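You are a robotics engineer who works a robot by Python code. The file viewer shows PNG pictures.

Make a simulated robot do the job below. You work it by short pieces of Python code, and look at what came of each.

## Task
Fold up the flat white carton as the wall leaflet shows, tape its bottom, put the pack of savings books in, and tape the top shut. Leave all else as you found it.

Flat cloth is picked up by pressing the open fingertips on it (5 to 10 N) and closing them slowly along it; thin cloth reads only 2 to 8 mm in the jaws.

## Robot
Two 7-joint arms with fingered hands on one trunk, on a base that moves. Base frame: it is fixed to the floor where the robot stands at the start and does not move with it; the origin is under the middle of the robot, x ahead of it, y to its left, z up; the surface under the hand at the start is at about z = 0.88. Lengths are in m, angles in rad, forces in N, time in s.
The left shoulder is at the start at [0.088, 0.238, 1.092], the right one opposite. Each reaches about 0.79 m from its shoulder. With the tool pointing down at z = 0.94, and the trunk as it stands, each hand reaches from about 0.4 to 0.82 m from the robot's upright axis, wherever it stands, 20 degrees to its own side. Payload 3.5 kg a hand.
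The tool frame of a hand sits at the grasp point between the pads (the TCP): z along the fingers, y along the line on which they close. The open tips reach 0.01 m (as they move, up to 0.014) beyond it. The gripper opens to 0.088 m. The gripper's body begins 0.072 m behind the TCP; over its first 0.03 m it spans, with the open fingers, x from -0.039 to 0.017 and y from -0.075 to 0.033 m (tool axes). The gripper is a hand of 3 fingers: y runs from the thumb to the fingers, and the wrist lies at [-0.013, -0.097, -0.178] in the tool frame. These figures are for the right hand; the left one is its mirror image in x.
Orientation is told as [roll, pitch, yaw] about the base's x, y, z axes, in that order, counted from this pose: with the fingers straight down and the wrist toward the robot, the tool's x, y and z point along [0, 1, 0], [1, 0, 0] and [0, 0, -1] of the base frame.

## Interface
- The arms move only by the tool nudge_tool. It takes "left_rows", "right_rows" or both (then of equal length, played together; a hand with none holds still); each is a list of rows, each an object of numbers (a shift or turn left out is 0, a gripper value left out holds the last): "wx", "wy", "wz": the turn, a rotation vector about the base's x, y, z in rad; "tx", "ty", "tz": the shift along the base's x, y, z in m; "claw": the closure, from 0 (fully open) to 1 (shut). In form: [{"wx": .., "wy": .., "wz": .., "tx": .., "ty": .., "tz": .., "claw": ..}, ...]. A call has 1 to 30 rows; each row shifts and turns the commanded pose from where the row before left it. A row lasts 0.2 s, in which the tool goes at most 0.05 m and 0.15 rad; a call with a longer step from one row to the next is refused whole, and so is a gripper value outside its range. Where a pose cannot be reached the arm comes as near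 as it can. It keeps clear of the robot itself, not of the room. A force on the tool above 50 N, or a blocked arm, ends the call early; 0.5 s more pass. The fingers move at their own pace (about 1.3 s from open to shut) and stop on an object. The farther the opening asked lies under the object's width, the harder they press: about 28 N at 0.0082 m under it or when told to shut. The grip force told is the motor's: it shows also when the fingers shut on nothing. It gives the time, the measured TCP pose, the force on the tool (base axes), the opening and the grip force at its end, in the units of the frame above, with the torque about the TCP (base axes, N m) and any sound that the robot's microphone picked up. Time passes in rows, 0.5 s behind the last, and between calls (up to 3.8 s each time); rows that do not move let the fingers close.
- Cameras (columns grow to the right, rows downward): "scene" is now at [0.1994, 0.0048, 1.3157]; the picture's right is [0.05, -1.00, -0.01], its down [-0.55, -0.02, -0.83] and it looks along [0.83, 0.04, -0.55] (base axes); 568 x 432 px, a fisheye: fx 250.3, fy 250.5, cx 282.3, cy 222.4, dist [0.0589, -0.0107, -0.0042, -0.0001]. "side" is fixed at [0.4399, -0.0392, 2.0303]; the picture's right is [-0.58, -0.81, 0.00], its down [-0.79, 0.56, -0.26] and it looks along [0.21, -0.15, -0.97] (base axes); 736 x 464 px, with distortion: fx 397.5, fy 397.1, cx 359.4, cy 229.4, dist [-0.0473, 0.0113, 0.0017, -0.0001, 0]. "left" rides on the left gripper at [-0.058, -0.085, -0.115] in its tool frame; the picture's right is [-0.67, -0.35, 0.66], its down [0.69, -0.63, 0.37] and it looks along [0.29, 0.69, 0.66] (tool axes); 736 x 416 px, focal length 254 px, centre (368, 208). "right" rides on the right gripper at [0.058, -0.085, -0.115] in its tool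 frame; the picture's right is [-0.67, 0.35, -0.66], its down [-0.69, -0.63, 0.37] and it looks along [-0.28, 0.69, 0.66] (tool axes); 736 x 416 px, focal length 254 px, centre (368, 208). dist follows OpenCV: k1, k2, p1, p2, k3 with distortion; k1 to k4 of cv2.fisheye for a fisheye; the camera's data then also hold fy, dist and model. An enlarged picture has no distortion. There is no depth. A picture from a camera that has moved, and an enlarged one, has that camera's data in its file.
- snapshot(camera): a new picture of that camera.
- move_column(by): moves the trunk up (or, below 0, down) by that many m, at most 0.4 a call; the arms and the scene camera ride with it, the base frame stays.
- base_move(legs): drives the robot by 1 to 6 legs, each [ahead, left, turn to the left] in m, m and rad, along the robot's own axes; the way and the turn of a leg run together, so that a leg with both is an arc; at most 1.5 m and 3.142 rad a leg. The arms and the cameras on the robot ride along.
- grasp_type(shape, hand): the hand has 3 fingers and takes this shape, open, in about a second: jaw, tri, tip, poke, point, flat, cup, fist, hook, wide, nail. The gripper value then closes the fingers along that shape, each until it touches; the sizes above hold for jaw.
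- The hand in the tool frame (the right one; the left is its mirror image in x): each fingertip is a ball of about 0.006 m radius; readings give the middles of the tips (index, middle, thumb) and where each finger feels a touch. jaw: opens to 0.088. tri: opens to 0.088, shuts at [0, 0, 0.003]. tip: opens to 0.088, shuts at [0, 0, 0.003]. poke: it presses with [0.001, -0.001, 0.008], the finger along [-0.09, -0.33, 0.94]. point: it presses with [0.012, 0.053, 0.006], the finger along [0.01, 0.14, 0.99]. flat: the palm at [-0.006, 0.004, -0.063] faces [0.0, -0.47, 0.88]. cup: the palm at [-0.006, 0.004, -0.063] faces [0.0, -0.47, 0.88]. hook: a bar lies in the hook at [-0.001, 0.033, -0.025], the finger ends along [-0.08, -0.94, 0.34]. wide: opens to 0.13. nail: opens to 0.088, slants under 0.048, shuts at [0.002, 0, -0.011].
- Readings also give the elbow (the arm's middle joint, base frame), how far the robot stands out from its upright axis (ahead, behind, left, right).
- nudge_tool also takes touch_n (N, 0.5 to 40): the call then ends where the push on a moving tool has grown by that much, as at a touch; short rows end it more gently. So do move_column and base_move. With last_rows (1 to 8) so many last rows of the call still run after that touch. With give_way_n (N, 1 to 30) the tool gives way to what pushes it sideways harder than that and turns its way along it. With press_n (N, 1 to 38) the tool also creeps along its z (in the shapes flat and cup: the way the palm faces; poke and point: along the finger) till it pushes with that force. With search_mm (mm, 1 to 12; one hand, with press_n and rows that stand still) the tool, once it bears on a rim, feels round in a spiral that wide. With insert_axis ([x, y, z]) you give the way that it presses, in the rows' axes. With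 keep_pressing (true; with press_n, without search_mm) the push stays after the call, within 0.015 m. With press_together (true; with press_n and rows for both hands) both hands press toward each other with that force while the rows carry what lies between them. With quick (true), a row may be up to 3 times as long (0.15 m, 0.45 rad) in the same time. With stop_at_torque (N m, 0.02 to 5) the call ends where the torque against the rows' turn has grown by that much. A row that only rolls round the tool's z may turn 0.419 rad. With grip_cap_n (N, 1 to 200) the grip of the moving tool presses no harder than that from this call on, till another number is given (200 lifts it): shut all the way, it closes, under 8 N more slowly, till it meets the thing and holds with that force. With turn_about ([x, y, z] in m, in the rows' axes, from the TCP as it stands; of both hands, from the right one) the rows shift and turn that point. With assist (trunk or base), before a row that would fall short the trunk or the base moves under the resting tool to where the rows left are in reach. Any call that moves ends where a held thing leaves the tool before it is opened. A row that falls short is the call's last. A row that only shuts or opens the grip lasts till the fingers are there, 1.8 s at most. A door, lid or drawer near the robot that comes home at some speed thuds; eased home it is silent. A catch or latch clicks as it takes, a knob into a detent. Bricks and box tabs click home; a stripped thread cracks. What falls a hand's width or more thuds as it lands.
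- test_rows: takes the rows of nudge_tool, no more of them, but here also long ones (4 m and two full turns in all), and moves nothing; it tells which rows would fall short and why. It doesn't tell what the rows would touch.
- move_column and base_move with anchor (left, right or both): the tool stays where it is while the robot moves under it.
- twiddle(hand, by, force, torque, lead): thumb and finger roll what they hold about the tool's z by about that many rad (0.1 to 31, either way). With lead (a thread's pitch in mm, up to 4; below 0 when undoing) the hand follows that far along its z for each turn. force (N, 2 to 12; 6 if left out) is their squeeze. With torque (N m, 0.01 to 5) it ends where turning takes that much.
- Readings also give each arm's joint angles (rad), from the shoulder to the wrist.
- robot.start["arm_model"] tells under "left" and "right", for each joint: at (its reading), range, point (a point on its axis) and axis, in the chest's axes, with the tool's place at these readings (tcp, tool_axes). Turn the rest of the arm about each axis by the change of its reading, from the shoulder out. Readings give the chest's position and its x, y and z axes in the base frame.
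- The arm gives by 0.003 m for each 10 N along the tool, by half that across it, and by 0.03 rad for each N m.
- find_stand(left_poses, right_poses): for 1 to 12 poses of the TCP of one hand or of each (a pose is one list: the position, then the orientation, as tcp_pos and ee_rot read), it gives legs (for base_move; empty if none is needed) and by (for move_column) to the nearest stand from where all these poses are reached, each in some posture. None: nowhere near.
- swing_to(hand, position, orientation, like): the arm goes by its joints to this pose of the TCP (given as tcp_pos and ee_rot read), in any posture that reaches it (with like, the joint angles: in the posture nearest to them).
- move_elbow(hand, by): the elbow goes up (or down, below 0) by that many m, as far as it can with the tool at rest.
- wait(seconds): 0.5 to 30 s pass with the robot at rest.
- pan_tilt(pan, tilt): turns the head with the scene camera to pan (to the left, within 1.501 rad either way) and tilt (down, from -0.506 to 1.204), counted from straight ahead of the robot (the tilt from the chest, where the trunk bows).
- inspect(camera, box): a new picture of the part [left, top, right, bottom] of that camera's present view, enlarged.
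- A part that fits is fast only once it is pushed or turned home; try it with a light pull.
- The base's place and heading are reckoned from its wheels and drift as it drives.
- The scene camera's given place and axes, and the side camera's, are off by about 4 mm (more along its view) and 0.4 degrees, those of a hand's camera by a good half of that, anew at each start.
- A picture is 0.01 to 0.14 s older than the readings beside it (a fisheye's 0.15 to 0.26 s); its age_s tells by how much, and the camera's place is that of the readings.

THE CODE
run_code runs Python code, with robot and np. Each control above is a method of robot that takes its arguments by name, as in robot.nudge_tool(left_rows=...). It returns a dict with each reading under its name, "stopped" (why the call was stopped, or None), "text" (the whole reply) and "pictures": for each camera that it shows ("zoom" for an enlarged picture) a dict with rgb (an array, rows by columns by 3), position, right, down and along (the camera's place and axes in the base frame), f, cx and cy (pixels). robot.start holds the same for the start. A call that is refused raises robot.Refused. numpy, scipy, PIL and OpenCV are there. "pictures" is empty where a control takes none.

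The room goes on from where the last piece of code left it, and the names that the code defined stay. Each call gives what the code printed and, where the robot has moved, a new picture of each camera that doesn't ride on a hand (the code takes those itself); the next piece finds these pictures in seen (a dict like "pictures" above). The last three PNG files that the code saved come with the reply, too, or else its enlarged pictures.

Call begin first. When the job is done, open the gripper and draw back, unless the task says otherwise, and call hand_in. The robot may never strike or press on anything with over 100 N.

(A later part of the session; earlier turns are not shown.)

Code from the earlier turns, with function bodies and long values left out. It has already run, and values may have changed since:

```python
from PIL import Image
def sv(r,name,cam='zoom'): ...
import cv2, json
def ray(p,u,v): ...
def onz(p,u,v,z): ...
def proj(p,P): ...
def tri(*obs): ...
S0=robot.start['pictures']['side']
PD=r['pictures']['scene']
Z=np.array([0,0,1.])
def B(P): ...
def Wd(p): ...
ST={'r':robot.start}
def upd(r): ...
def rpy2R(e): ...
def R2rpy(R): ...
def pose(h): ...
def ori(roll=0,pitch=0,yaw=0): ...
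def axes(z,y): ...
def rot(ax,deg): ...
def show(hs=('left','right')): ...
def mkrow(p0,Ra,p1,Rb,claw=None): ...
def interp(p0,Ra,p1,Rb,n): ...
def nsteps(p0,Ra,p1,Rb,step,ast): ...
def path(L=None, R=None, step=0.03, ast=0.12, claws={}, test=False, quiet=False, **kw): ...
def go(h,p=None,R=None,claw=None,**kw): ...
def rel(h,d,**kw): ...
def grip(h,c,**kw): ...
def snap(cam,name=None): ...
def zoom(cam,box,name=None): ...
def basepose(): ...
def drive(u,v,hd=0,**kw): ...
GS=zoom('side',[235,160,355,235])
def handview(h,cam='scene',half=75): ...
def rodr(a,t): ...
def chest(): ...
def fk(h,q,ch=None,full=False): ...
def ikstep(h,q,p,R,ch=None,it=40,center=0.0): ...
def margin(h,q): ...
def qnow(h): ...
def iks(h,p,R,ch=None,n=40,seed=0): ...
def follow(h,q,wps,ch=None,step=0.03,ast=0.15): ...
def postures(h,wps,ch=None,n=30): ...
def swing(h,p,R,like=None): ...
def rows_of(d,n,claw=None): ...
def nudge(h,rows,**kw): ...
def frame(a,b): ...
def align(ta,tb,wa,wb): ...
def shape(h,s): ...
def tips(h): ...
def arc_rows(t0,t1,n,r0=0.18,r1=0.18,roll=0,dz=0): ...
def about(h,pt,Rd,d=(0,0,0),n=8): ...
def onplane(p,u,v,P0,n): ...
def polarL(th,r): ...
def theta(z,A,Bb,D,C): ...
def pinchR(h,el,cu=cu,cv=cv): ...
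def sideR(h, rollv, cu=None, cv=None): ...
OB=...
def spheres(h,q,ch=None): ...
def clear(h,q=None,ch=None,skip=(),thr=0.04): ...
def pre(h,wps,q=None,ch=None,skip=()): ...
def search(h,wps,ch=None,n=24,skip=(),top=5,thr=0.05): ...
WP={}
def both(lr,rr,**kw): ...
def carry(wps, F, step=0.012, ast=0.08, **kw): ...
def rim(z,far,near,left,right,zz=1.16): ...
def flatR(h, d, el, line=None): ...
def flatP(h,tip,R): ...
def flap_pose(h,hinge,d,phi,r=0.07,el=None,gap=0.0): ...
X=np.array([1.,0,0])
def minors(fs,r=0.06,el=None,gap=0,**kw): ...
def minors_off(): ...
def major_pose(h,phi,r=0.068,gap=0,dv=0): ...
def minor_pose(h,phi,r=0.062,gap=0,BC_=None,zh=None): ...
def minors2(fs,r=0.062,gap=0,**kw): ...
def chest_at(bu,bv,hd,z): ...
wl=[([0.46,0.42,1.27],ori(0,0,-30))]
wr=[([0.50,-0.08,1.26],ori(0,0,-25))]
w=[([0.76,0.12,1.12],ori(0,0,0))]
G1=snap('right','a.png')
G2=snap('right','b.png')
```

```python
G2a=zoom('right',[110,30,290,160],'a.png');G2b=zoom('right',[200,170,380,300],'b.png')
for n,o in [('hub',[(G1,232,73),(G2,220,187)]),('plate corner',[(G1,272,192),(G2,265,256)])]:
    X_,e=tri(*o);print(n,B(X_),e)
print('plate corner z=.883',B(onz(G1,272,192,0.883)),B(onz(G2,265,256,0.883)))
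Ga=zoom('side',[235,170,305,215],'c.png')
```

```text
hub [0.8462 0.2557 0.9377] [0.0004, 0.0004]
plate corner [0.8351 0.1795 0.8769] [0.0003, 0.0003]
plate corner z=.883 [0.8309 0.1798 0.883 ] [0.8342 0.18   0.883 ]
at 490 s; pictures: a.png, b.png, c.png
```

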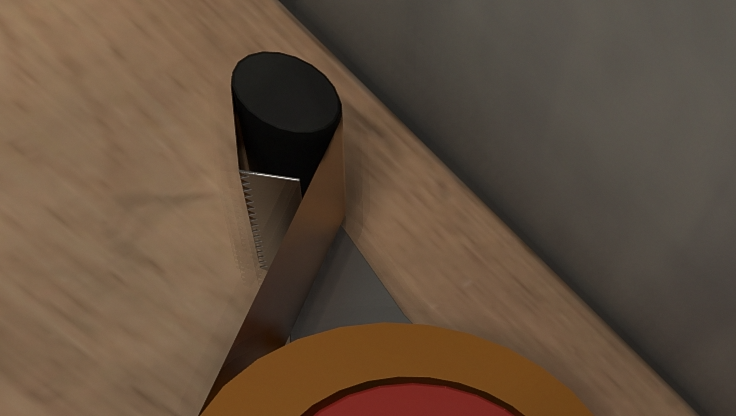

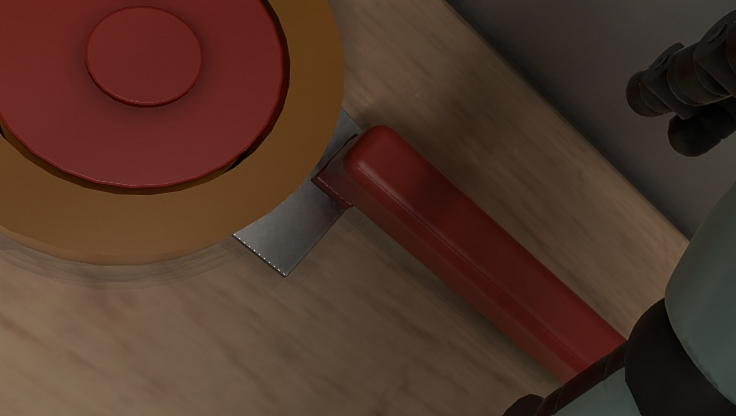

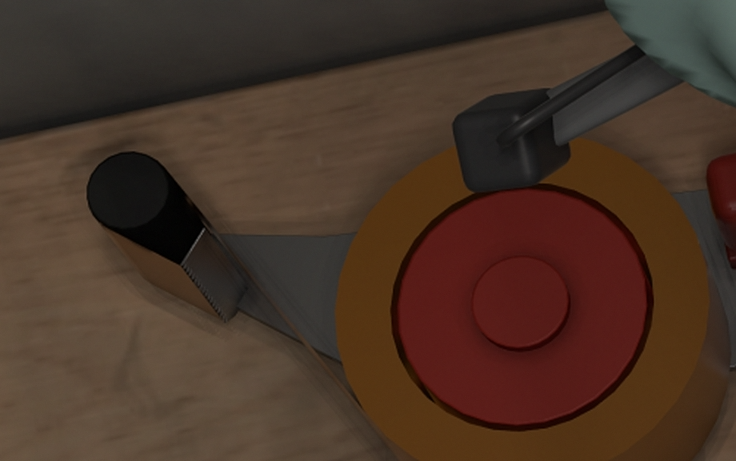

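```python
for n,uv,z in [('roller top c',(128,189),0.934),('roller L',(88,189),0.934),('roller R',(168,189),0.934),('blade tip top',(181,264),0.933),('blade root',(204,229),0.933),('blade tip bot',(229,322),0.883),('hub c',(520,302),0.939),('roll L',(336,315),0.933),('roll R',(709,295),0.933)]:
    print(n,B(onz(Ga,*uv,z)))
for n,uv,z in [('handle end far',(681,104),0.925),('handle end near',(686,143),0.925),('handle front far',(420,156),0.925),('handle front near',(427,194),0.925),('plate',(479,274),0.883)]: print(n,B(onz(GS,*uv,z)))
print('hand cam')
for n,p,uv,z in [('roller top c',G2a,(287,91),0.934),('blade tip top',G2a,(241,171),0.933),('blade root',G2a,(299,180),0.933),('blade bot',G2a,(263,274),0.883),('hub',G2b,(144,54),0.939)]: print(n,B(onz(p,*uv,z)))
def circ(c,r,z,n=32): return [np.array([c[0]+r*np.cos(t),c[1]+r*np.sin(t),z]) for t in np.linspace(0,2*np.pi,n)]
def gun_lines(h0=0.012,h1=0.046,b0=0.019,b1=0.043):
    # gun frame: a along the handle, b trailing, c toward the plate (down when lying); origin: roller axis, middle of the tape
    L=[circ((0,0),0.0125,-0.0255),circ((0,0),0.0125,0.0255),circ((0.1035,0.059),0.0545,-0.025),circ((0.1035,0.059),0.0545,0.025),circ((0.1035,0.059),0.014,-0.031),[np.array([0.0125,0.0235,-0.025]),np.array([0.0125,0.0235,0.025])]]
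    for c in (0.0285-h0,0.0285-h1): L.append([np.array([a,b,c]) for a,b in [(0.163,b0),(0.290,b0),(0.290,b1),(0.163,b1),(0.163,b0)]])
    return L
def draw(p,lines,name=None,col=(0,255,0),sc=1,im=None):
    if im is None:
        im=np.ascontiguousarray(p['rgb'].copy())
        if sc!=1: im=cv2.resize(im,None,fx=sc,fy=sc,interpolation=cv2.INTER_CUBIC)
    for l in lines:
        W_=np.array([Wd(x) for x in l])
        if ((W_-p['position'])@p['along']).min()<0.01: continue
        uv=(proj(p,W_)+0.5)*sc-0.5;cv2.polylines(im,[np.round(uv*8).astype(np.int32)],False,col,1,cv2.LINE_AA,3)
    if name: Image.fromarray(im).save(name)
    return im
def gunT(o,R,**k): return [[o+R@x for x in l] for l in gun_lines(**k)]
RG0=np.array([[0,-1,0],[-1,0,0],[0,0,-1.]]).T
oG=np.array([0.9045,0.3595,0.9085]);RG=rot(Z,-0.3)@RG0
draw(G1,gunT(oG,RG),'a.png',sc=1.5);draw(G2,gunT(oG,RG),'b.png',sc=1.5)
draw(GS,gunT(oG+[-0.003,0.006,0],RG),'c.png');
```

```text
roller top c [0.9049 0.3604 0.934 ]
roller L [0.9076 0.3716 0.934 ]
roller R [0.9023 0.3491 0.934 ]
blade tip top [0.8791 0.3493 0.933 ]
blade root [0.8881 0.3411 0.933 ]
blade tip bot [0.8783 0.3481 0.883 ]
hub c [0.843  0.2555 0.939 ]
roll L [0.8535 0.3084 0.933 ]
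roll R [0.835  0.2028 0.933 ]
handle end far [0.8778 0.0656 0.925 ]
handle end near [0.8573 0.0677 0.925 ]
handle front far [0.8802 0.1954 0.925 ]
handle front near [0.8601 0.1959 0.925 ]
plate [0.8292 0.1813 0.883 ]
hand cam
roller top c [0.9065 0.3602 0.934 ]
blade tip top [0.8808 0.3482 0.933 ]
blade root [0.8902 0.3401 0.933 ]
blade bot [0.8793 0.346  0.883 ]
hub [0.8462 0.2548 0.939 ]
at 490 s; pictures: a.png, b.png, c.png
```

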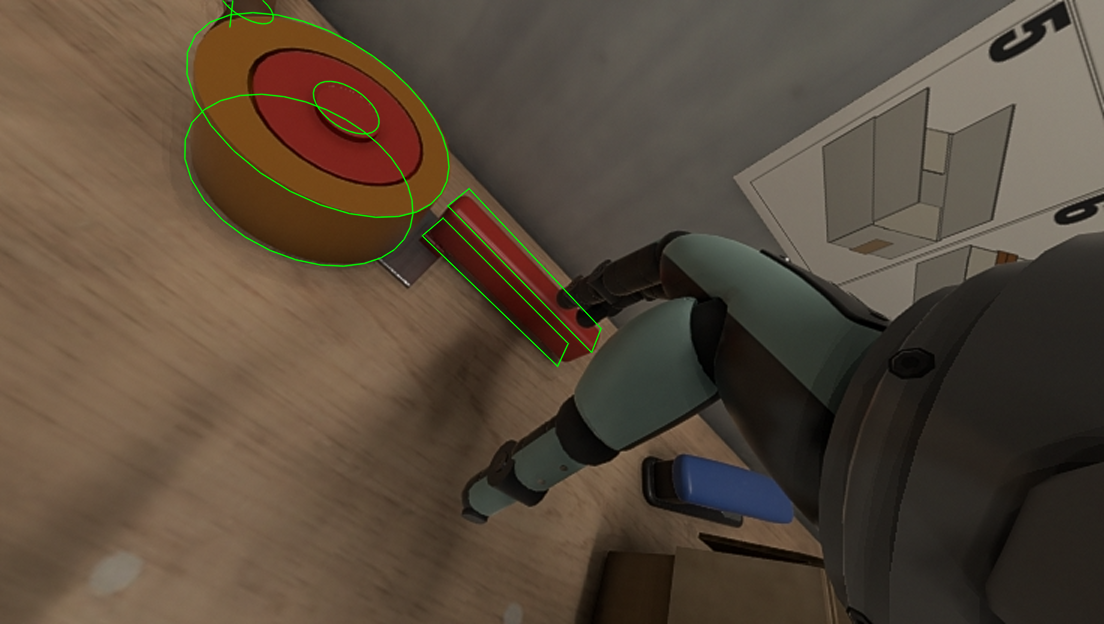

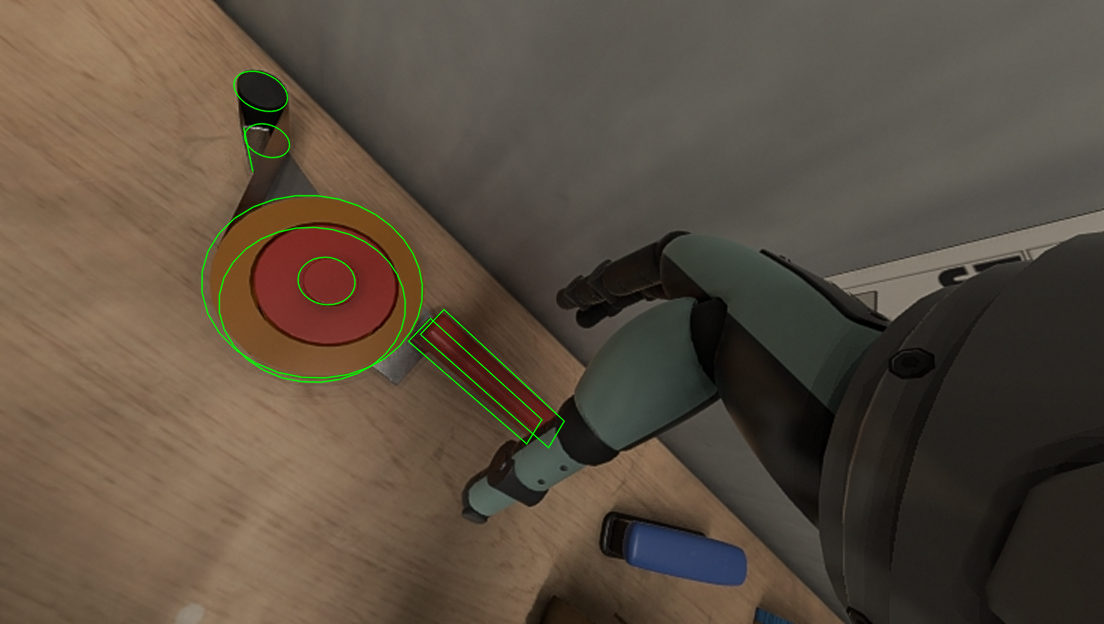

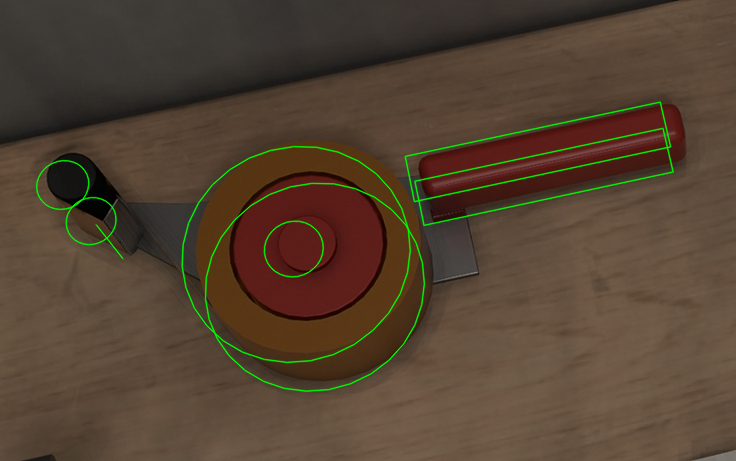

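```python
def gun_lines(h0=0.012,h1=0.046,b0=0.024,b1=0.045):
    L=[circ((0,0),0.012,-0.0255),circ((0,0),0.012,0.0255),circ((0.105,0.060),0.053,-0.0245),circ((0.105,0.060),0.053,0.0245),circ((0.105,0.060),0.0135,-0.030),[np.array([0.0115,0.026,-0.0245]),np.array([0.0115,0.026,0.0245])]]
    for c in (0.0285-h0,0.0285-h1): L.append([np.array([a,b,c]) for a,b in [(0.165,b0),(0.295,b0),(0.295,b1),(0.165,b1),(0.165,b0)]])
    return L
oG=np.array([0.9065,0.360,0.9085]);RG=rot(Z,-0.7)@RG0
GUN_HOME=(oG.copy(),RG.copy())
gp=oG+RG@np.array([0.195,0.0345,0]);gp[2]=0.901;print(gp)
go('right',gp+[0,0,0.07],ori(0,0,-0.7),claw=0.3,quiet=True)
go('right',gp,ori(0,0,-0.7),step=0.008,touch_n=4)
G3=snap('right','a.png')
r=grip('right',1.0);print(r['right_fingertips'])
G4=snap('right','b.png')
```

```text
[0.8696 0.1654 0.901 ]
right p [0.8707 0.1658 0.9014] rpy [ 0.2 -0.1 -1. ] F [ 0.3  0.6 -0.2] M [0.01 0.01 0.01] w 0.0607 g 0.0 elb [0.52 0.01 1.13]
  >> right joints allow a turn about the tool's z of: [0.698, -0.698] | stops so far: 1, the hardest at 53 N
right p [0.8707 0.1659 0.9012] rpy [ 0.2 -0.1 -1. ] F [ 1.9 -0.6  0.6] M [-0.01 -0.04 -0.05] w 0.0129 g 28.5 elb [0.52 0.01 1.13]
  >> left_mean force: [0.27, -0.04, -0.04] | right_mean force: [-0.05, -0.03, -0.09] | right_touch: [[0.0052, 0.0093, 0.0044], [-0.0078, 0.0101, 0.0032], [-0.0004, -0.0136, 0.0023]] | right joints allow a turn about the tool's z of: [0.698, -0.698] | stops so far: 1, the hardest at 53 N
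[[0.0061, 0.0122, 0.0047], [-0.007, 0.0129, 0.0025], [0.0, -0.0157, 0.0021]]
at 499 s; pictures: scene, side, a.png, b.png
```

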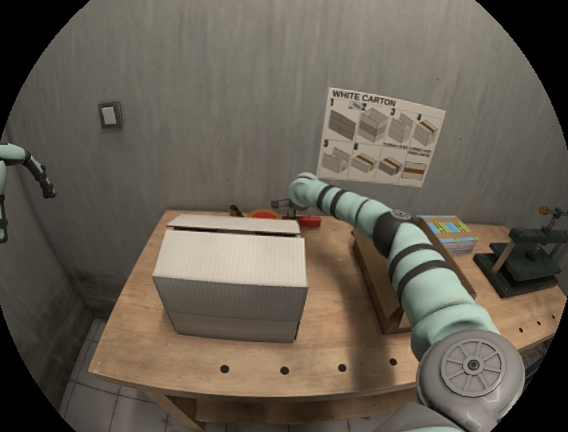

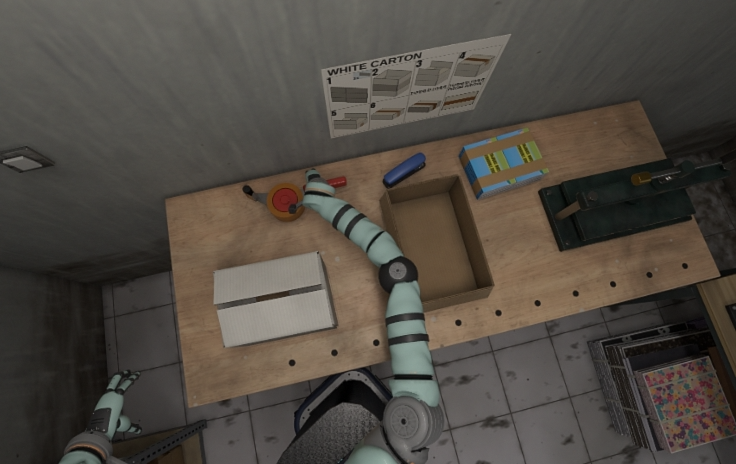

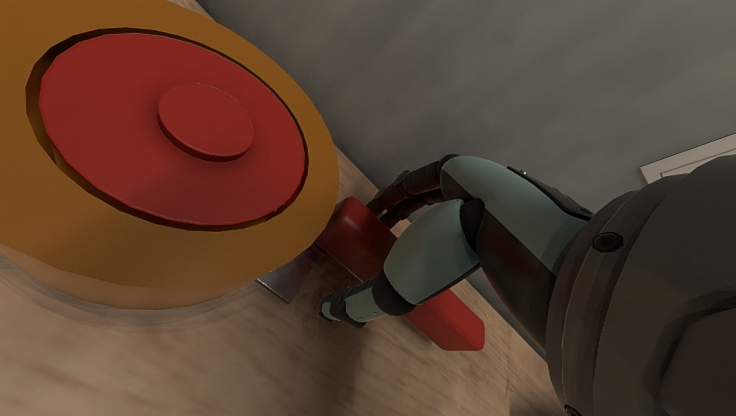

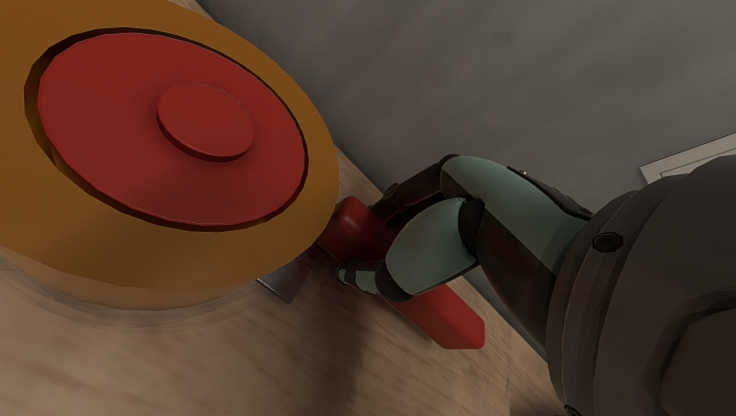

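```python
def meanF(h,s=1.5):
    r=upd(robot.wait(seconds=s));F=[l for l in r['text'].split('\n') if l.startswith(h+'_mean force')]
    f=B(json.loads(F[0].split(':')[1])) if F else B(r[h+'_force'])
    return f
r=nudge('right',rows_of([0,0,0.015],6))
Ms=[]
for k in range(4):
    f=meanF('right',0.5);Ms.append(B(ST['r']['right_moment']))
print(meanF('right'),np.mean(Ms,0))
G5=snap('right','a.png')
zoom('side',[235,160,355,235],'b.png');
```

```text
right p [0.8714 0.1659 0.9152] rpy [ 0.2 -0.3 -0.9] F [-0.4 -0.1 -2.8] M [-0.02 -0.12  0.03] w 0.0116 g 28.3 elb [0.52 0.01 1.14]
  >> right_touch: [[0.006, 0.0086, 0.0043], [-0.0083, 0.0085, 0.0031], [0.0008, -0.0129, 0.001]] | right joints allow a turn about the tool's z of: [0.698, -0.698] | stops so far: 1, the hardest at 53 N
[-0.2844 -0.1497 -2.62  ] [-0.0599 -0.1302  0.0275]
at 504 s; pictures: scene, side, a.png, b.png
```

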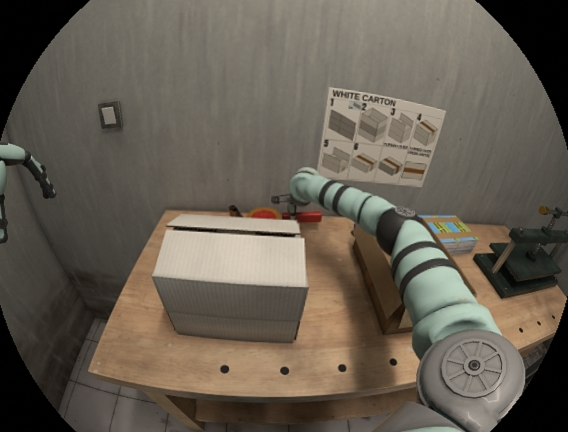

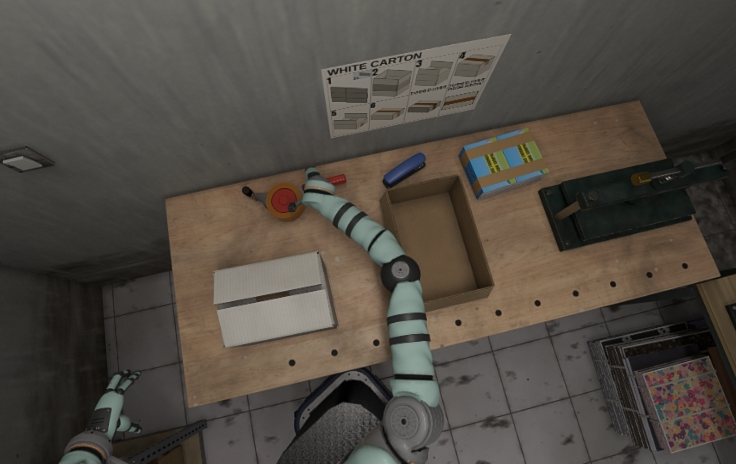

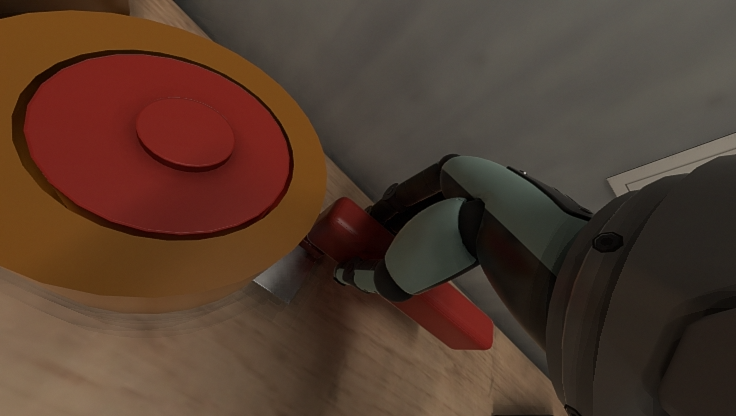

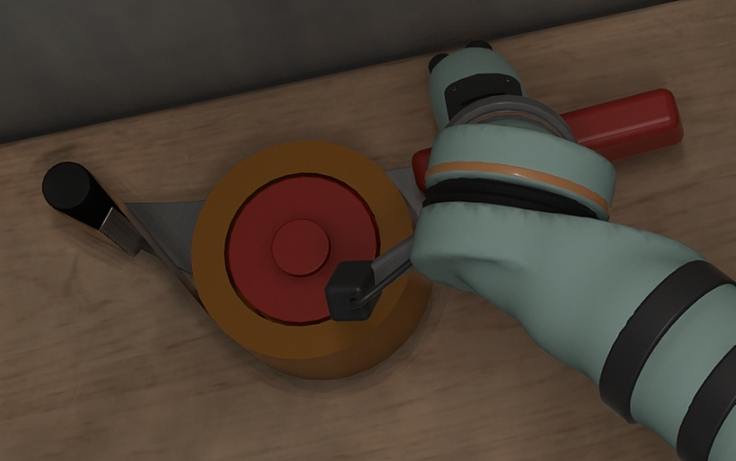

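```python
r=nudge('right',rows_of([0,0,-0.0135],6));grip('right',0.3)
rel('right',[0,0,0.07],quiet=True)
w=[([0.80,0.10,1.10],ori(0,0,0)),([0.62,0.09,1.16],ori(0,0,0)),([0.56,0.12,1.10],ori(25,0,0)),([0.55,0.155,0.99],ori(30,0,0)),([0.55,0.30,0.99],ori(30,0,0))]
q=pre('right',w[:4]);q=pre('right',w[4:],q,skip=('white',))
```

```text
right p [0.8705 0.1652 0.9047] rpy [ 0.2 -0.1 -0.7] F [ 0.4  0.3 -1. ] M [0.01 0.04 0.06] w 0.0114 g 28.1 elb [0.53 0.01 1.13]
  >> right_touch: [[0.0054, 0.0094, 0.004], [-0.008, 0.0088, 0.0019], [0.0025, -0.0126, 0.0037]] | right joints allow a turn about the tool's z of: [0.698, -0.698] | stops so far: 1, the hardest at 53 N
right p [0.8704 0.1655 0.9049] rpy [ 0.3 -0.1 -0.7] F [ 0.4  1.  -0.4] M [0.01 0.   0.01] w 0.0607 g 0.0 elb [0.53 0.01 1.13]
  >> left_mean force: [0.09, 0.25, 0.07] | right_mean force: [-0.24, 0.06, -0.52] | right joints allow a turn about the tool's z of: [0.698, -0.698] | stops so far: 1, the hardest at 53 N
right err 0.004 margin 0.04 q [-0.09  2.35 -0.23  2.47  0.4  -0.55  2.96] {'white': (0.023, 6)}
right err 0.000 margin 0.05 q [-0.93  2.52  0.89  2.26  0.96 -0.97  2.87] {}
at 509 s; pictures: scene, side
```

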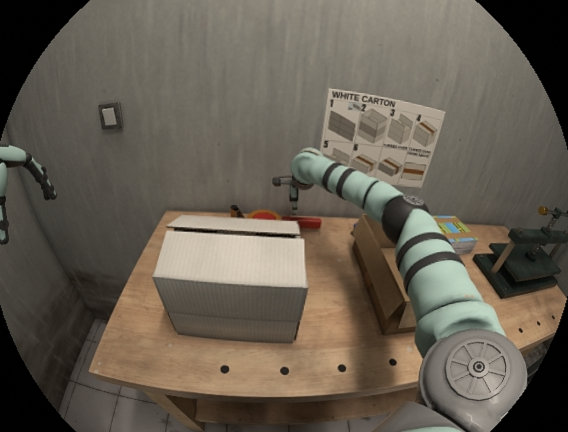

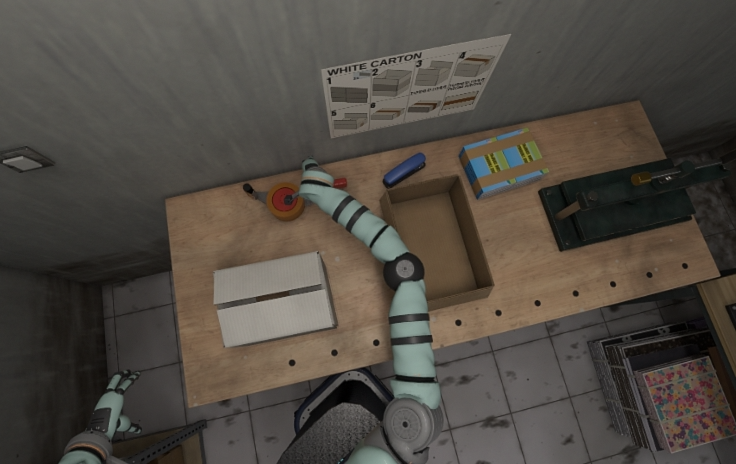

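```python
path(R=[([0.80,0.12,1.12],ori(0,0,0)),([0.66,0.13,1.24],ori(0,0,20))],quiet=True)
r=upd(robot.base_move(legs=[[0,0,float(-basepose()[2])]]))
drive(-0.02,0.31,0.0)
upd(robot.pan_tilt(pan=0,tilt=0.6));show()
r=upd(robot.nudge_tool(left_rows=[dict(claw=0.97)],right_rows=[dict(claw=0.97)]));print(r['left_fingertips'],r['right_fingertips'])
z1=zoom('scene',[170,140,380,340],'a.png')
z2=zoom('side',[170,160,370,375],'b.png')
```

```text
base [-0.016   0.3106 -0.001 ] None
left p [0.4432 0.4407 1.239 ] rpy [ -0.1  -0.2 -30.9] F [-0.3 -0.   0.6] M [-0.03  0.01 -0.02] w 0.084 g 0.2 elb [0.25 0.74 1.3 ]
right p [ 0.4626 -0.074   1.2408] rpy [-0.1 -0.1 -9.8] F [-0.5  0.4  0.3] M [ 0.01  0.06 -0.03] w 0.0606 g 0.0 elb [ 0.14 -0.19  1.28]
  >> stops so far: 1, the hardest at 53 N
[[-0.0055, 0.0078, 0.0025], [0.0096, 0.0068, 0.0031], [-0.0002, -0.0072, 0.0019]] [[0.0041, 0.0065, 0.0033], [-0.0086, 0.0078, 0.0027], [0.0001, -0.0083, 0.0023]]
at 524 s; pictures: scene, side, a.png, b.png
```

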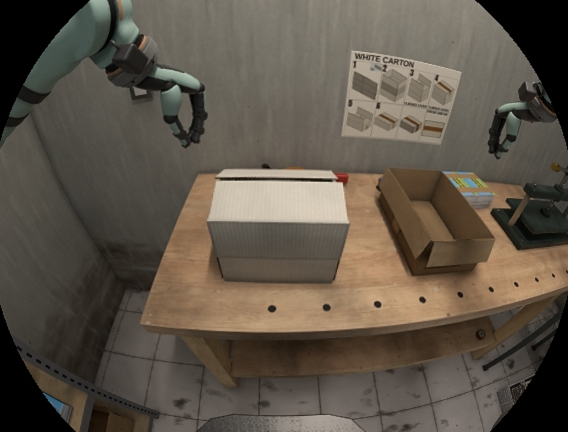

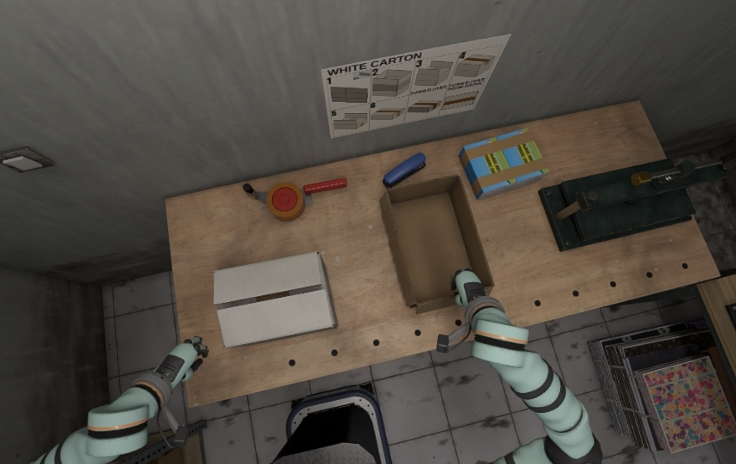

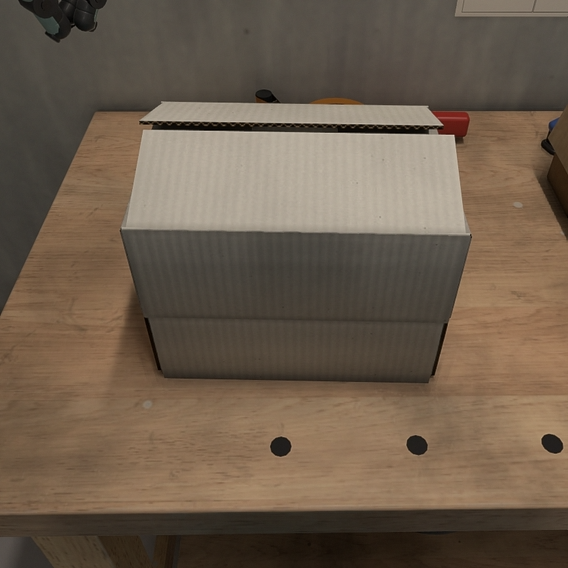

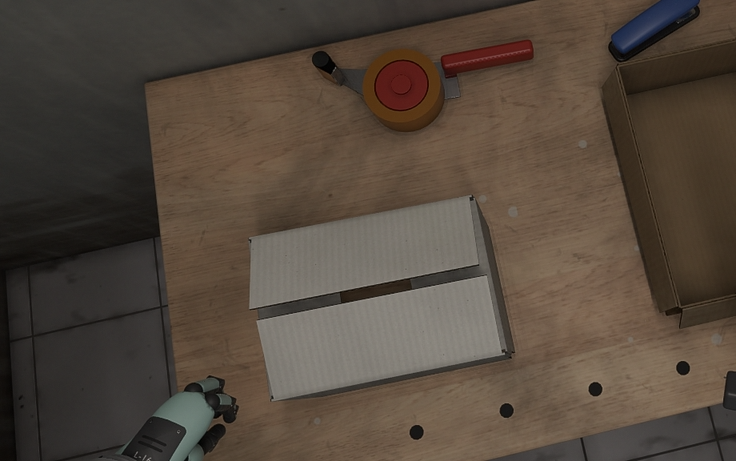

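```python
def holes(p,exp,z=0.88,rad=0.03):
    # dark blobs near expected bench points
    g=cv2.GaussianBlur(p['rgb'].astype(np.float32).max(2),(3,3),0);out={}
    for k,e in exp.items():
        c=np.array([e[0],e[1],z]);W_=np.array([Wd(c+[rad*np.cos(t),rad*np.sin(t),0]) for t in np.linspace(0,6.28,16)])
        if ((W_-p['position'])@p['along']).min()<0.02: continue
        uv=proj(p,W_)
        if uv.min()<1 or uv[:,0].max()>g.shape[1]-2 or uv[:,1].max()>g.shape[0]-2: continue
        m=np.zeros(g.shape,np.uint8);cv2.fillPoly(m,[np.round(uv).astype(np.int32)],1)
        v=g[m>0];med=np.median(v);lo=np.percentile(v,2)
        if lo>0.55*med: continue
        bw=((g<(med+lo)/2)&(m>0)).astype(np.uint8);n,lab,st,ce=cv2.connectedComponentsWithStats(bw)
        if n<2: continue
        i=1+np.argmax(st[1:,4]);fr=st[i,4]/m.sum()
        if not 0.6<fr/(0.01/rad)**2<1.4: continue
        out[k]=B(onz(p,*ce[i],z))[:2]
    return out
HE={k:(0.3925,0.33-0.12*k) for k in range(10)}
HS_=holes(zoom('side',[270,290,500,380]),HE);print('side',HS_)
def odo(p=None,verbose=True):
    H=holes(p or snap('scene'),HE);ks=[k for k in H if k in HSIDE]
    d=np.array([H[k]-HSIDE[k] for k in ks])
    if verbose: print({k:(H[k]-HSIDE[k]).round(4).tolist() for k in ks})
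    return d
HSIDE={k:np.array([0.3926-0.0002*k,0.3297-0.1197*k]) for k in range(10)}
odo(z1);odo();
c=[B(onz(z2,*uv,1.074)) for uv in [(249,239),(473,196),(511,355),(272,400)]];print(c,np.mean(c,0))
print(B(onz(z1,164,376,0.88)),B(onz(z1,429,381,0.88)))
```

```text
side {0: array([0.3924, 0.3298]), 1: array([0.392, 0.21 ]), 2: array([0.3918, 0.0904]), 3: array([ 0.3915, -0.0293]), 4: array([ 0.3911, -0.149 ])}
{0: [0.0033, 0.005], 1: [0.0048, 0.0049]}
{0: [0.0047, 0.0064], 1: [0.0057, 0.0056], 2: [0.0071, 0.0065], 3: [0.0087, 0.0068], 4: [0.01, 0.0083], 5: [0.0119, 0.0109], 6: [0.0139, 0.013], 7: [0.0142, 0.0156]}
[array([0.6477, 0.4442, 1.074 ]), array([0.6384, 0.184 , 1.074 ]), array([0.453 , 0.1793, 1.074 ]), array([0.4659, 0.4436, 1.074 ])] [0.5513 0.3128 1.074 ]
[0.4686 0.4493 0.88  ] [0.4627 0.194  0.88  ]
at 524 s; pictures: 365_zoom.png
```

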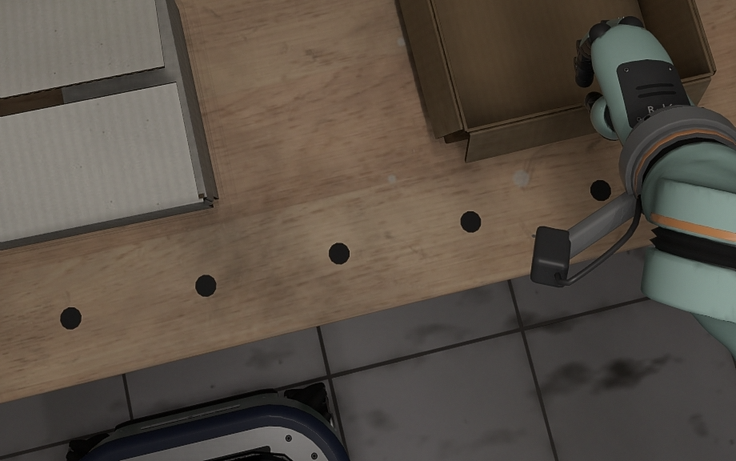

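```python
BC=np.array([0.553,0.318,0])
RT={'left':rot(X,-12)@ori(0,0,-80),'right':rot(X,12)@ori(0,0,75)}
def turn_pose(h,ang,gap=0.0,z=1.048,c=None,e1=0.10):
    s=1 if h=='left' else -1
    return (BC if c is None else np.array(c))+rot(Z,ang)@np.array([s*(0.0925+0.015+gap),s*e1,0])+Z*z,RT[h]
for h in ('left','right'):
    WP[h]=[turn_pose(h,-2,0.02,1.20),turn_pose(h,-2,0.015)]+[turn_pose(h,a_) for a_ in np.linspace(-2,90,12)]
    pre(h,WP[h],skip=('white',))
r=path(L=WP['left'],R=WP['right'],step=0.08,ast=0.3,test=True)
if 'every row is in reach' in r['text']:
    path(L=WP['left'][:1],R=WP['right'][:1],quiet=True)
    path(L=WP['left'][1:2],R=WP['right'][1:2],step=0.012,touch_n=3,quiet=True)
    path(L=WP['left'][2:],R=WP['right'][2:],step=0.008,touch_n=6)
z2=zoom('side',[170,190,370,385],'b.png')
```

```text
left err 0.157 margin 0.04 q [ 1.7   0.36  0.11  0.07  1.87 -2.28 -0.5 ] {}
right err 0.002 margin 0.16 q [ 1.66  0.4  -0.57  0.19  2.22 -1.72 -0.7 ] {}
left hand would fall short: row 4, 5, 6, 7, 8, 9 (row 4: the arm is stretched; short by 0.003 m and 0.017 rad; another posture of the arm reaches the last pose; with assist the robot looks for a place from which the rows are in reach)
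left fingertips at the last pose, as now bent (base frame): [[0.574, 0.214, 1.049], [0.588, 0.211, 1.048], [0.582, 0.226, 1.047]]
right fingertips at the last pose, as now bent (base frame): [[0.685, -0.045, 1.045], [0.697, -0.053, 1.046], [0.68, -0.06, 1.044]]
at 524 s; pictures: scene, side, b.png
```

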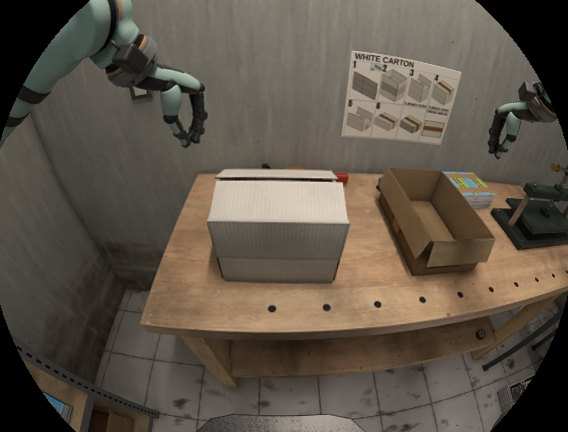

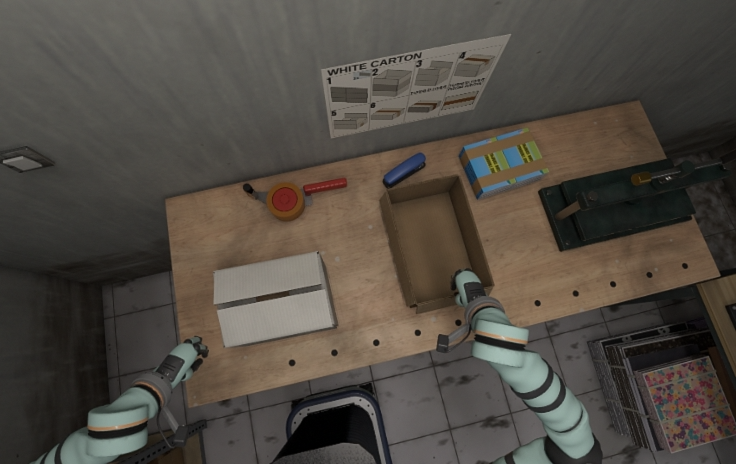

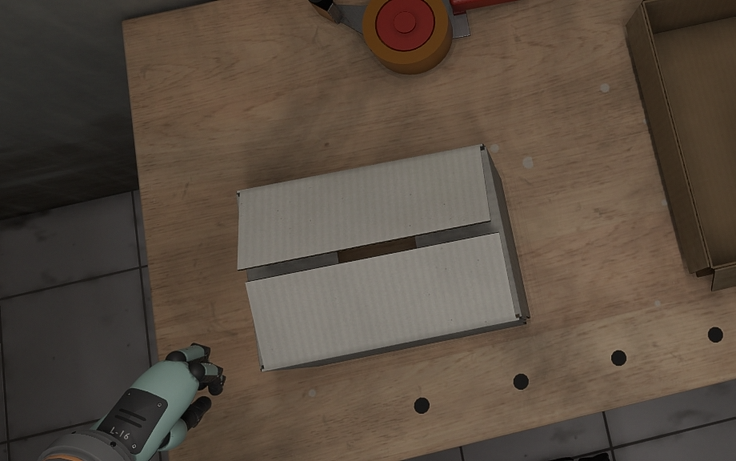

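```python
drive(0.05,0.30,0.0);odo()
RT={'left':rot(X,-12)@ori(0,0,-65),'right':rot(X,12)@ori(0,0,75)}
for h in ('left','right'):
    WP[h]=[turn_pose(h,-2,0.02,1.16),turn_pose(h,-2,0.015)]+[turn_pose(h,a_) for a_ in np.linspace(-2,90,12)]
    pre(h,WP[h],skip=('white',))
r=path(L=WP['left'],R=WP['right'],step=0.08,ast=0.3,test=True)
if 'every row is in reach' in r['text']:
    path(L=WP['left'][:1],R=WP['right'][:1],quiet=True)
    path(L=WP['left'][1:2],R=WP['right'][1:2],step=0.012,touch_n=3,quiet=True)
    path(L=WP['left'][2:],R=WP['right'][2:],step=0.008,touch_n=6)
z2=zoom('side',[170,190,370,385],'b.png')
```

```text
base [0.046  0.3015 0.002 ] None
{0: [0.0042, 0.0059], 1: [0.0063, 0.0057], 2: [0.0073, 0.0061], 3: [0.0096, 0.0069], 4: [0.0112, 0.0079], 5: [0.013, 0.0104], 6: [0.0144, 0.0128], 7: [0.0171, 0.0155]}
left err 0.000 margin 0.29 q [ 0.9   1.18 -0.47  2.22  2.   -1.28  0.37] {}
right err 0.000 margin 0.24 q [ 1.36  0.74 -0.75  1.16  2.26 -1.47 -0.29] {}
every row is in reach
left fingertips at the last pose, as now bent (base frame): [[0.574, 0.214, 1.049], [0.587, 0.215, 1.048], [0.578, 0.228, 1.047]]
right fingertips at the last pose, as now bent (base frame): [[0.683, -0.045, 1.047], [0.695, -0.053, 1.047], [0.678, -0.06, 1.045]]
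left p [0.4545 0.4256 1.0487] rpy [ -5.  -10.8 -64.3] F [ 0.4 -0.1 -0.5] M [-0.02  0.   -0.02] w 0.0033 g 0.0 elb [0.28 0.8  1.15]
right p [0.654  0.2108 1.0476] rpy [  3.2 -11.4  74.8] F [ 0.5 -0.5  0.5] M [ 0.01  0.01 -0.02] w 0.0027 g 0.1 elb [ 0.39 -0.06  1.14]
  >> left joints allow a turn about the tool's z of: [1.222, -1.745] | right joints allow a turn about the tool's z of: [2.967, -0.524] | stops so far: 1, the hardest at 53 N
at 546 s; pictures: scene, side, b.png
```

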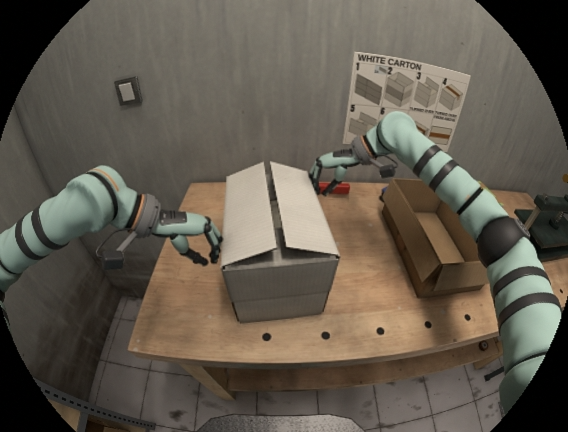

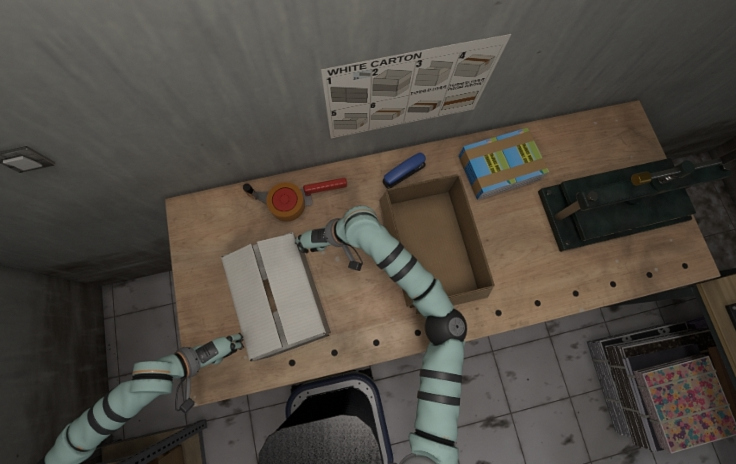

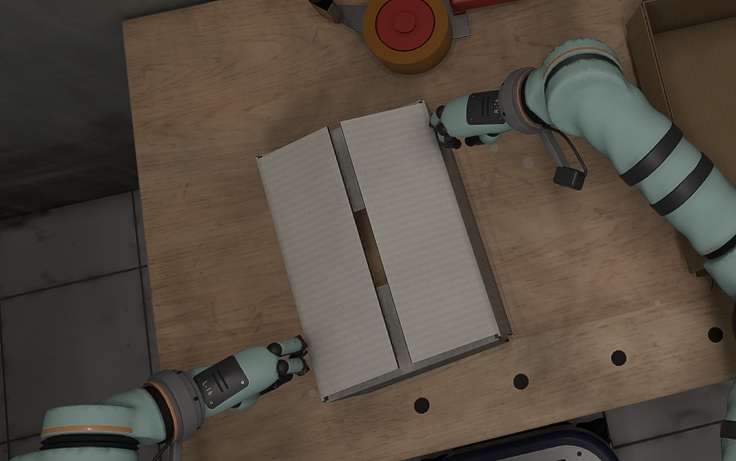

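```python
c=[B(onz(z2,*uv,1.074)) for uv in [(257,158),(426,101),(506,336),(324,400)]];print(c,np.mean(c,0))
path(L=[([0.455,0.50,1.06],None),([0.46,0.58,1.22],ori(0,0,-40))],R=[([0.654,0.17,1.05],None),([0.56,0.15,1.10],ori(20,0,10))],claws={'right':0.0},quiet=True)
w=[([0.555,0.18,1.035],ori(20,0,-2.7)),([0.555,0.305,1.035],ori(20,0,-2.7))];pre('right',w,skip=('white',))
path(R=w[:1],quiet=True);path(R=w[1:],step=0.008,touch_n=5)
rel('right',[0,-0.06,0.03],quiet=True)
z2=zoom('side',[140,190,340,385],'b.png')
```

```text
[array([0.6792, 0.4188, 1.074 ]), array([0.6996, 0.2344, 1.074 ]), array([0.4426, 0.2018, 1.074 ]), array([0.4239, 0.3886, 1.074 ])] [0.5613 0.3109 1.074 ]
right err 0.000 margin 0.42 q [ 1.65  0.82 -1.28  1.94  1.42 -1.45  2.17] {}
right p [0.5555 0.3076 1.0343] rpy [19.9  0.2 -2.9] F [ 0.6 -0.3  1.1] M [-0.03 -0.   -0.02] w 0.0866 g 0.1 elb [ 0.4  -0.04  1.22]
  >> right joints allow a turn about the tool's z of: [1.396, -2.793] | stops so far: 1, the hardest at 53 N
at 557 s; pictures: scene, side, b.png
```

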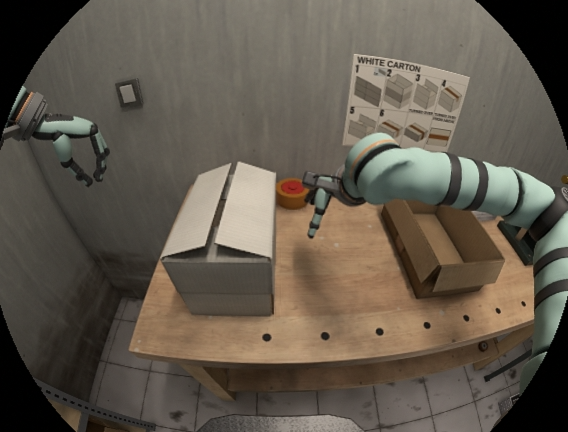

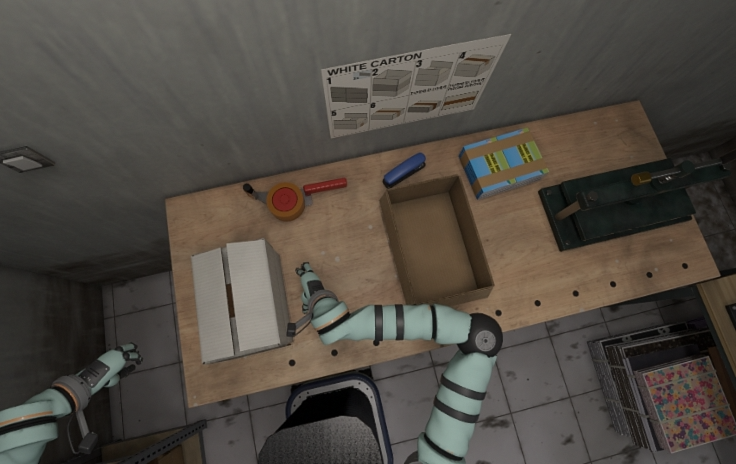

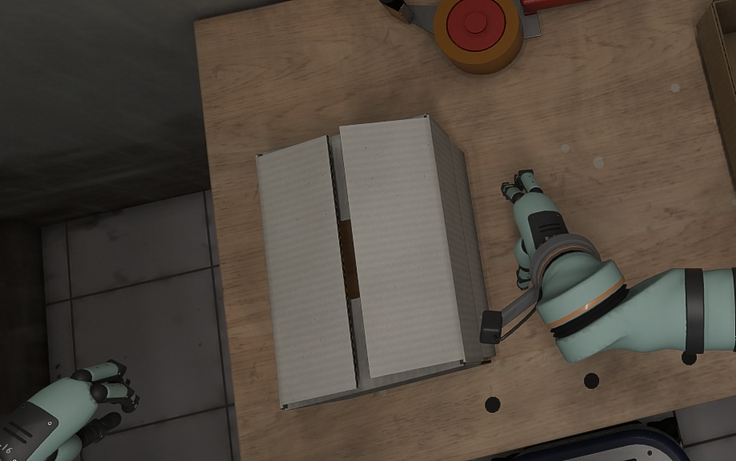

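```python
c=[B(onz(z2,*uv,1.074)) for uv in [(256,156),(428,115),(464,363),(282,409)]];print(c,np.mean(c,0))
OB['white']=([0.425,0.315,0.88],[0.70,0.515,1.105])
path(L=[([0.52,0.44,1.27],ori(0,0,-30))],R=[([0.55,0.15,1.12],ori(0,0,0)),([0.56,-0.06,1.24],ori(0,0,-25))],quiet=True)
drive(0.05,0.225,np.radians(30));upd(robot.pan_tilt(pan=-0.55,tilt=0.55));odo();show()
def gun_pose(cu_,cv_,rotdeg):
    R=rot(Z,rotdeg)@RG0;return np.array([cu_,cv_,0.9085])-R@[0.105,0.06,0],R
def pinch_pose(o,R,a=0.195,flip=False,z=0.908):
    p=o+R@[a,0.0345,0];p[2]=z;return p,axes(R[:,2],R[:,1] if flip else -R[:,1])
w=[([0.80,0.14,1.1],ori(0,0,0)),pinch_pose(oG,RG)]+[pinch_pose(*gun_pose(*x)) for x in [(0.82,0.22,-20),(0.79,0.19,-45),(0.77,0.17,-70),(0.75,0.16,-90)]]
for k in range(2,len(w)+1): pre('right',w[:k],skip=('gun',))
```

```text
[array([0.6987, 0.4928, 1.074 ]), array([0.7012, 0.3088, 1.074 ]), array([0.4422, 0.3165, 1.074 ]), array([0.4402, 0.4985, 1.074 ])] [0.5706 0.4041 1.074 ]
base [0.0508 0.229  0.524 ] None
{0: [0.0044, 0.0039], 1: [0.0052, 0.0029], 2: [0.0062, 0.0029], 3: [0.0075, 0.0043], 8: [0.0118, 0.0145]}
left p [0.395  0.5768 1.2686] rpy [ 0.1 -0.1 -0.3] F [-0.1  0.2 -0.6] M [-0.02  0.03  0.  ] w 0.0045 g 0.1 elb [0.09 0.72 1.29]
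right p [0.5646 0.3433 1.1215] rpy [ 0.1  0.2 29.7] F [0.2 0.8 1.1] M [-0.02  0.01  0.  ] w 0.0866 g 0.0 elb [ 0.5  -0.    1.28]
  >> stops so far: 1, the hardest at 53 N
right err 0.000 margin 0.52 q [ 1.34  1.   -1.33  0.83  1.47 -1.02  1.11] {}
right err 0.000 margin 0.52 q [ 1.33  1.21 -1.41  1.27  1.38 -1.31  1.82] {}
right err 0.000 margin 0.47 q [ 1.36  1.28 -1.48  1.54  1.57 -1.75  2.53] {}
right err 0.000 margin 0.04 q [ 1.93  1.08 -2.32  1.57  2.03 -1.55  2.96] {}
right err 0.034 margin 0.04 q [ 1.99  0.89 -2.53  1.38  2.49 -1.53  2.96] {}
at 563 s; pictures: scene, side
```

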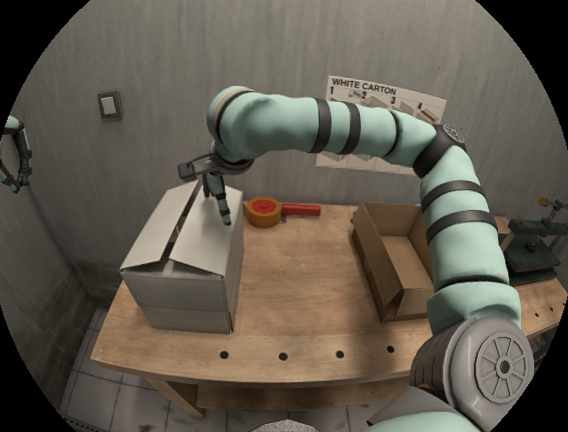

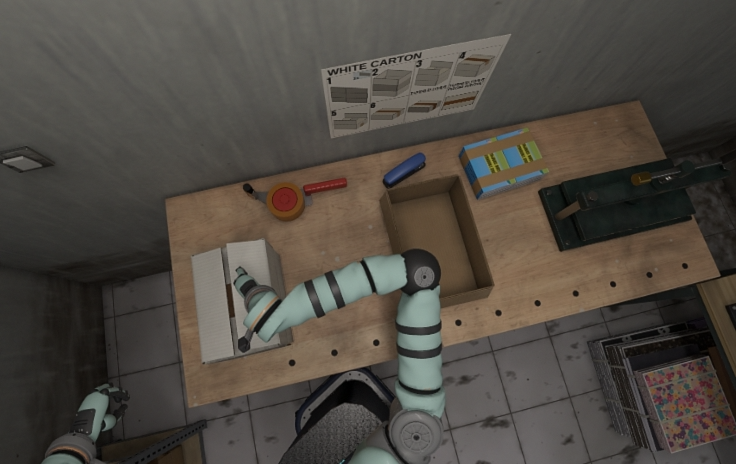

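```python
_path=path
def path(L=None,R=None,**kw):
    if L is not None and R is not None:
        n=max(len(L),len(R));L=list(L)+[(None,None)]*(n-len(L));R=list(R)+[(None,None)]*(n-len(R))
    return _path(L,R,**kw)
path(R=[([0.57,0.33,1.17],None),([0.70,0.18,1.15],ori(0,0,5)),([0.84,0.16,1.05],ori(0,10,0))],claws={'right':0.3},quiet=True)
G2=snap('right');draw(G2,gunT(oG,RG),'a.png',sc=1.5);
```

```text
at 566 s; pictures: scene, side, a.png
```

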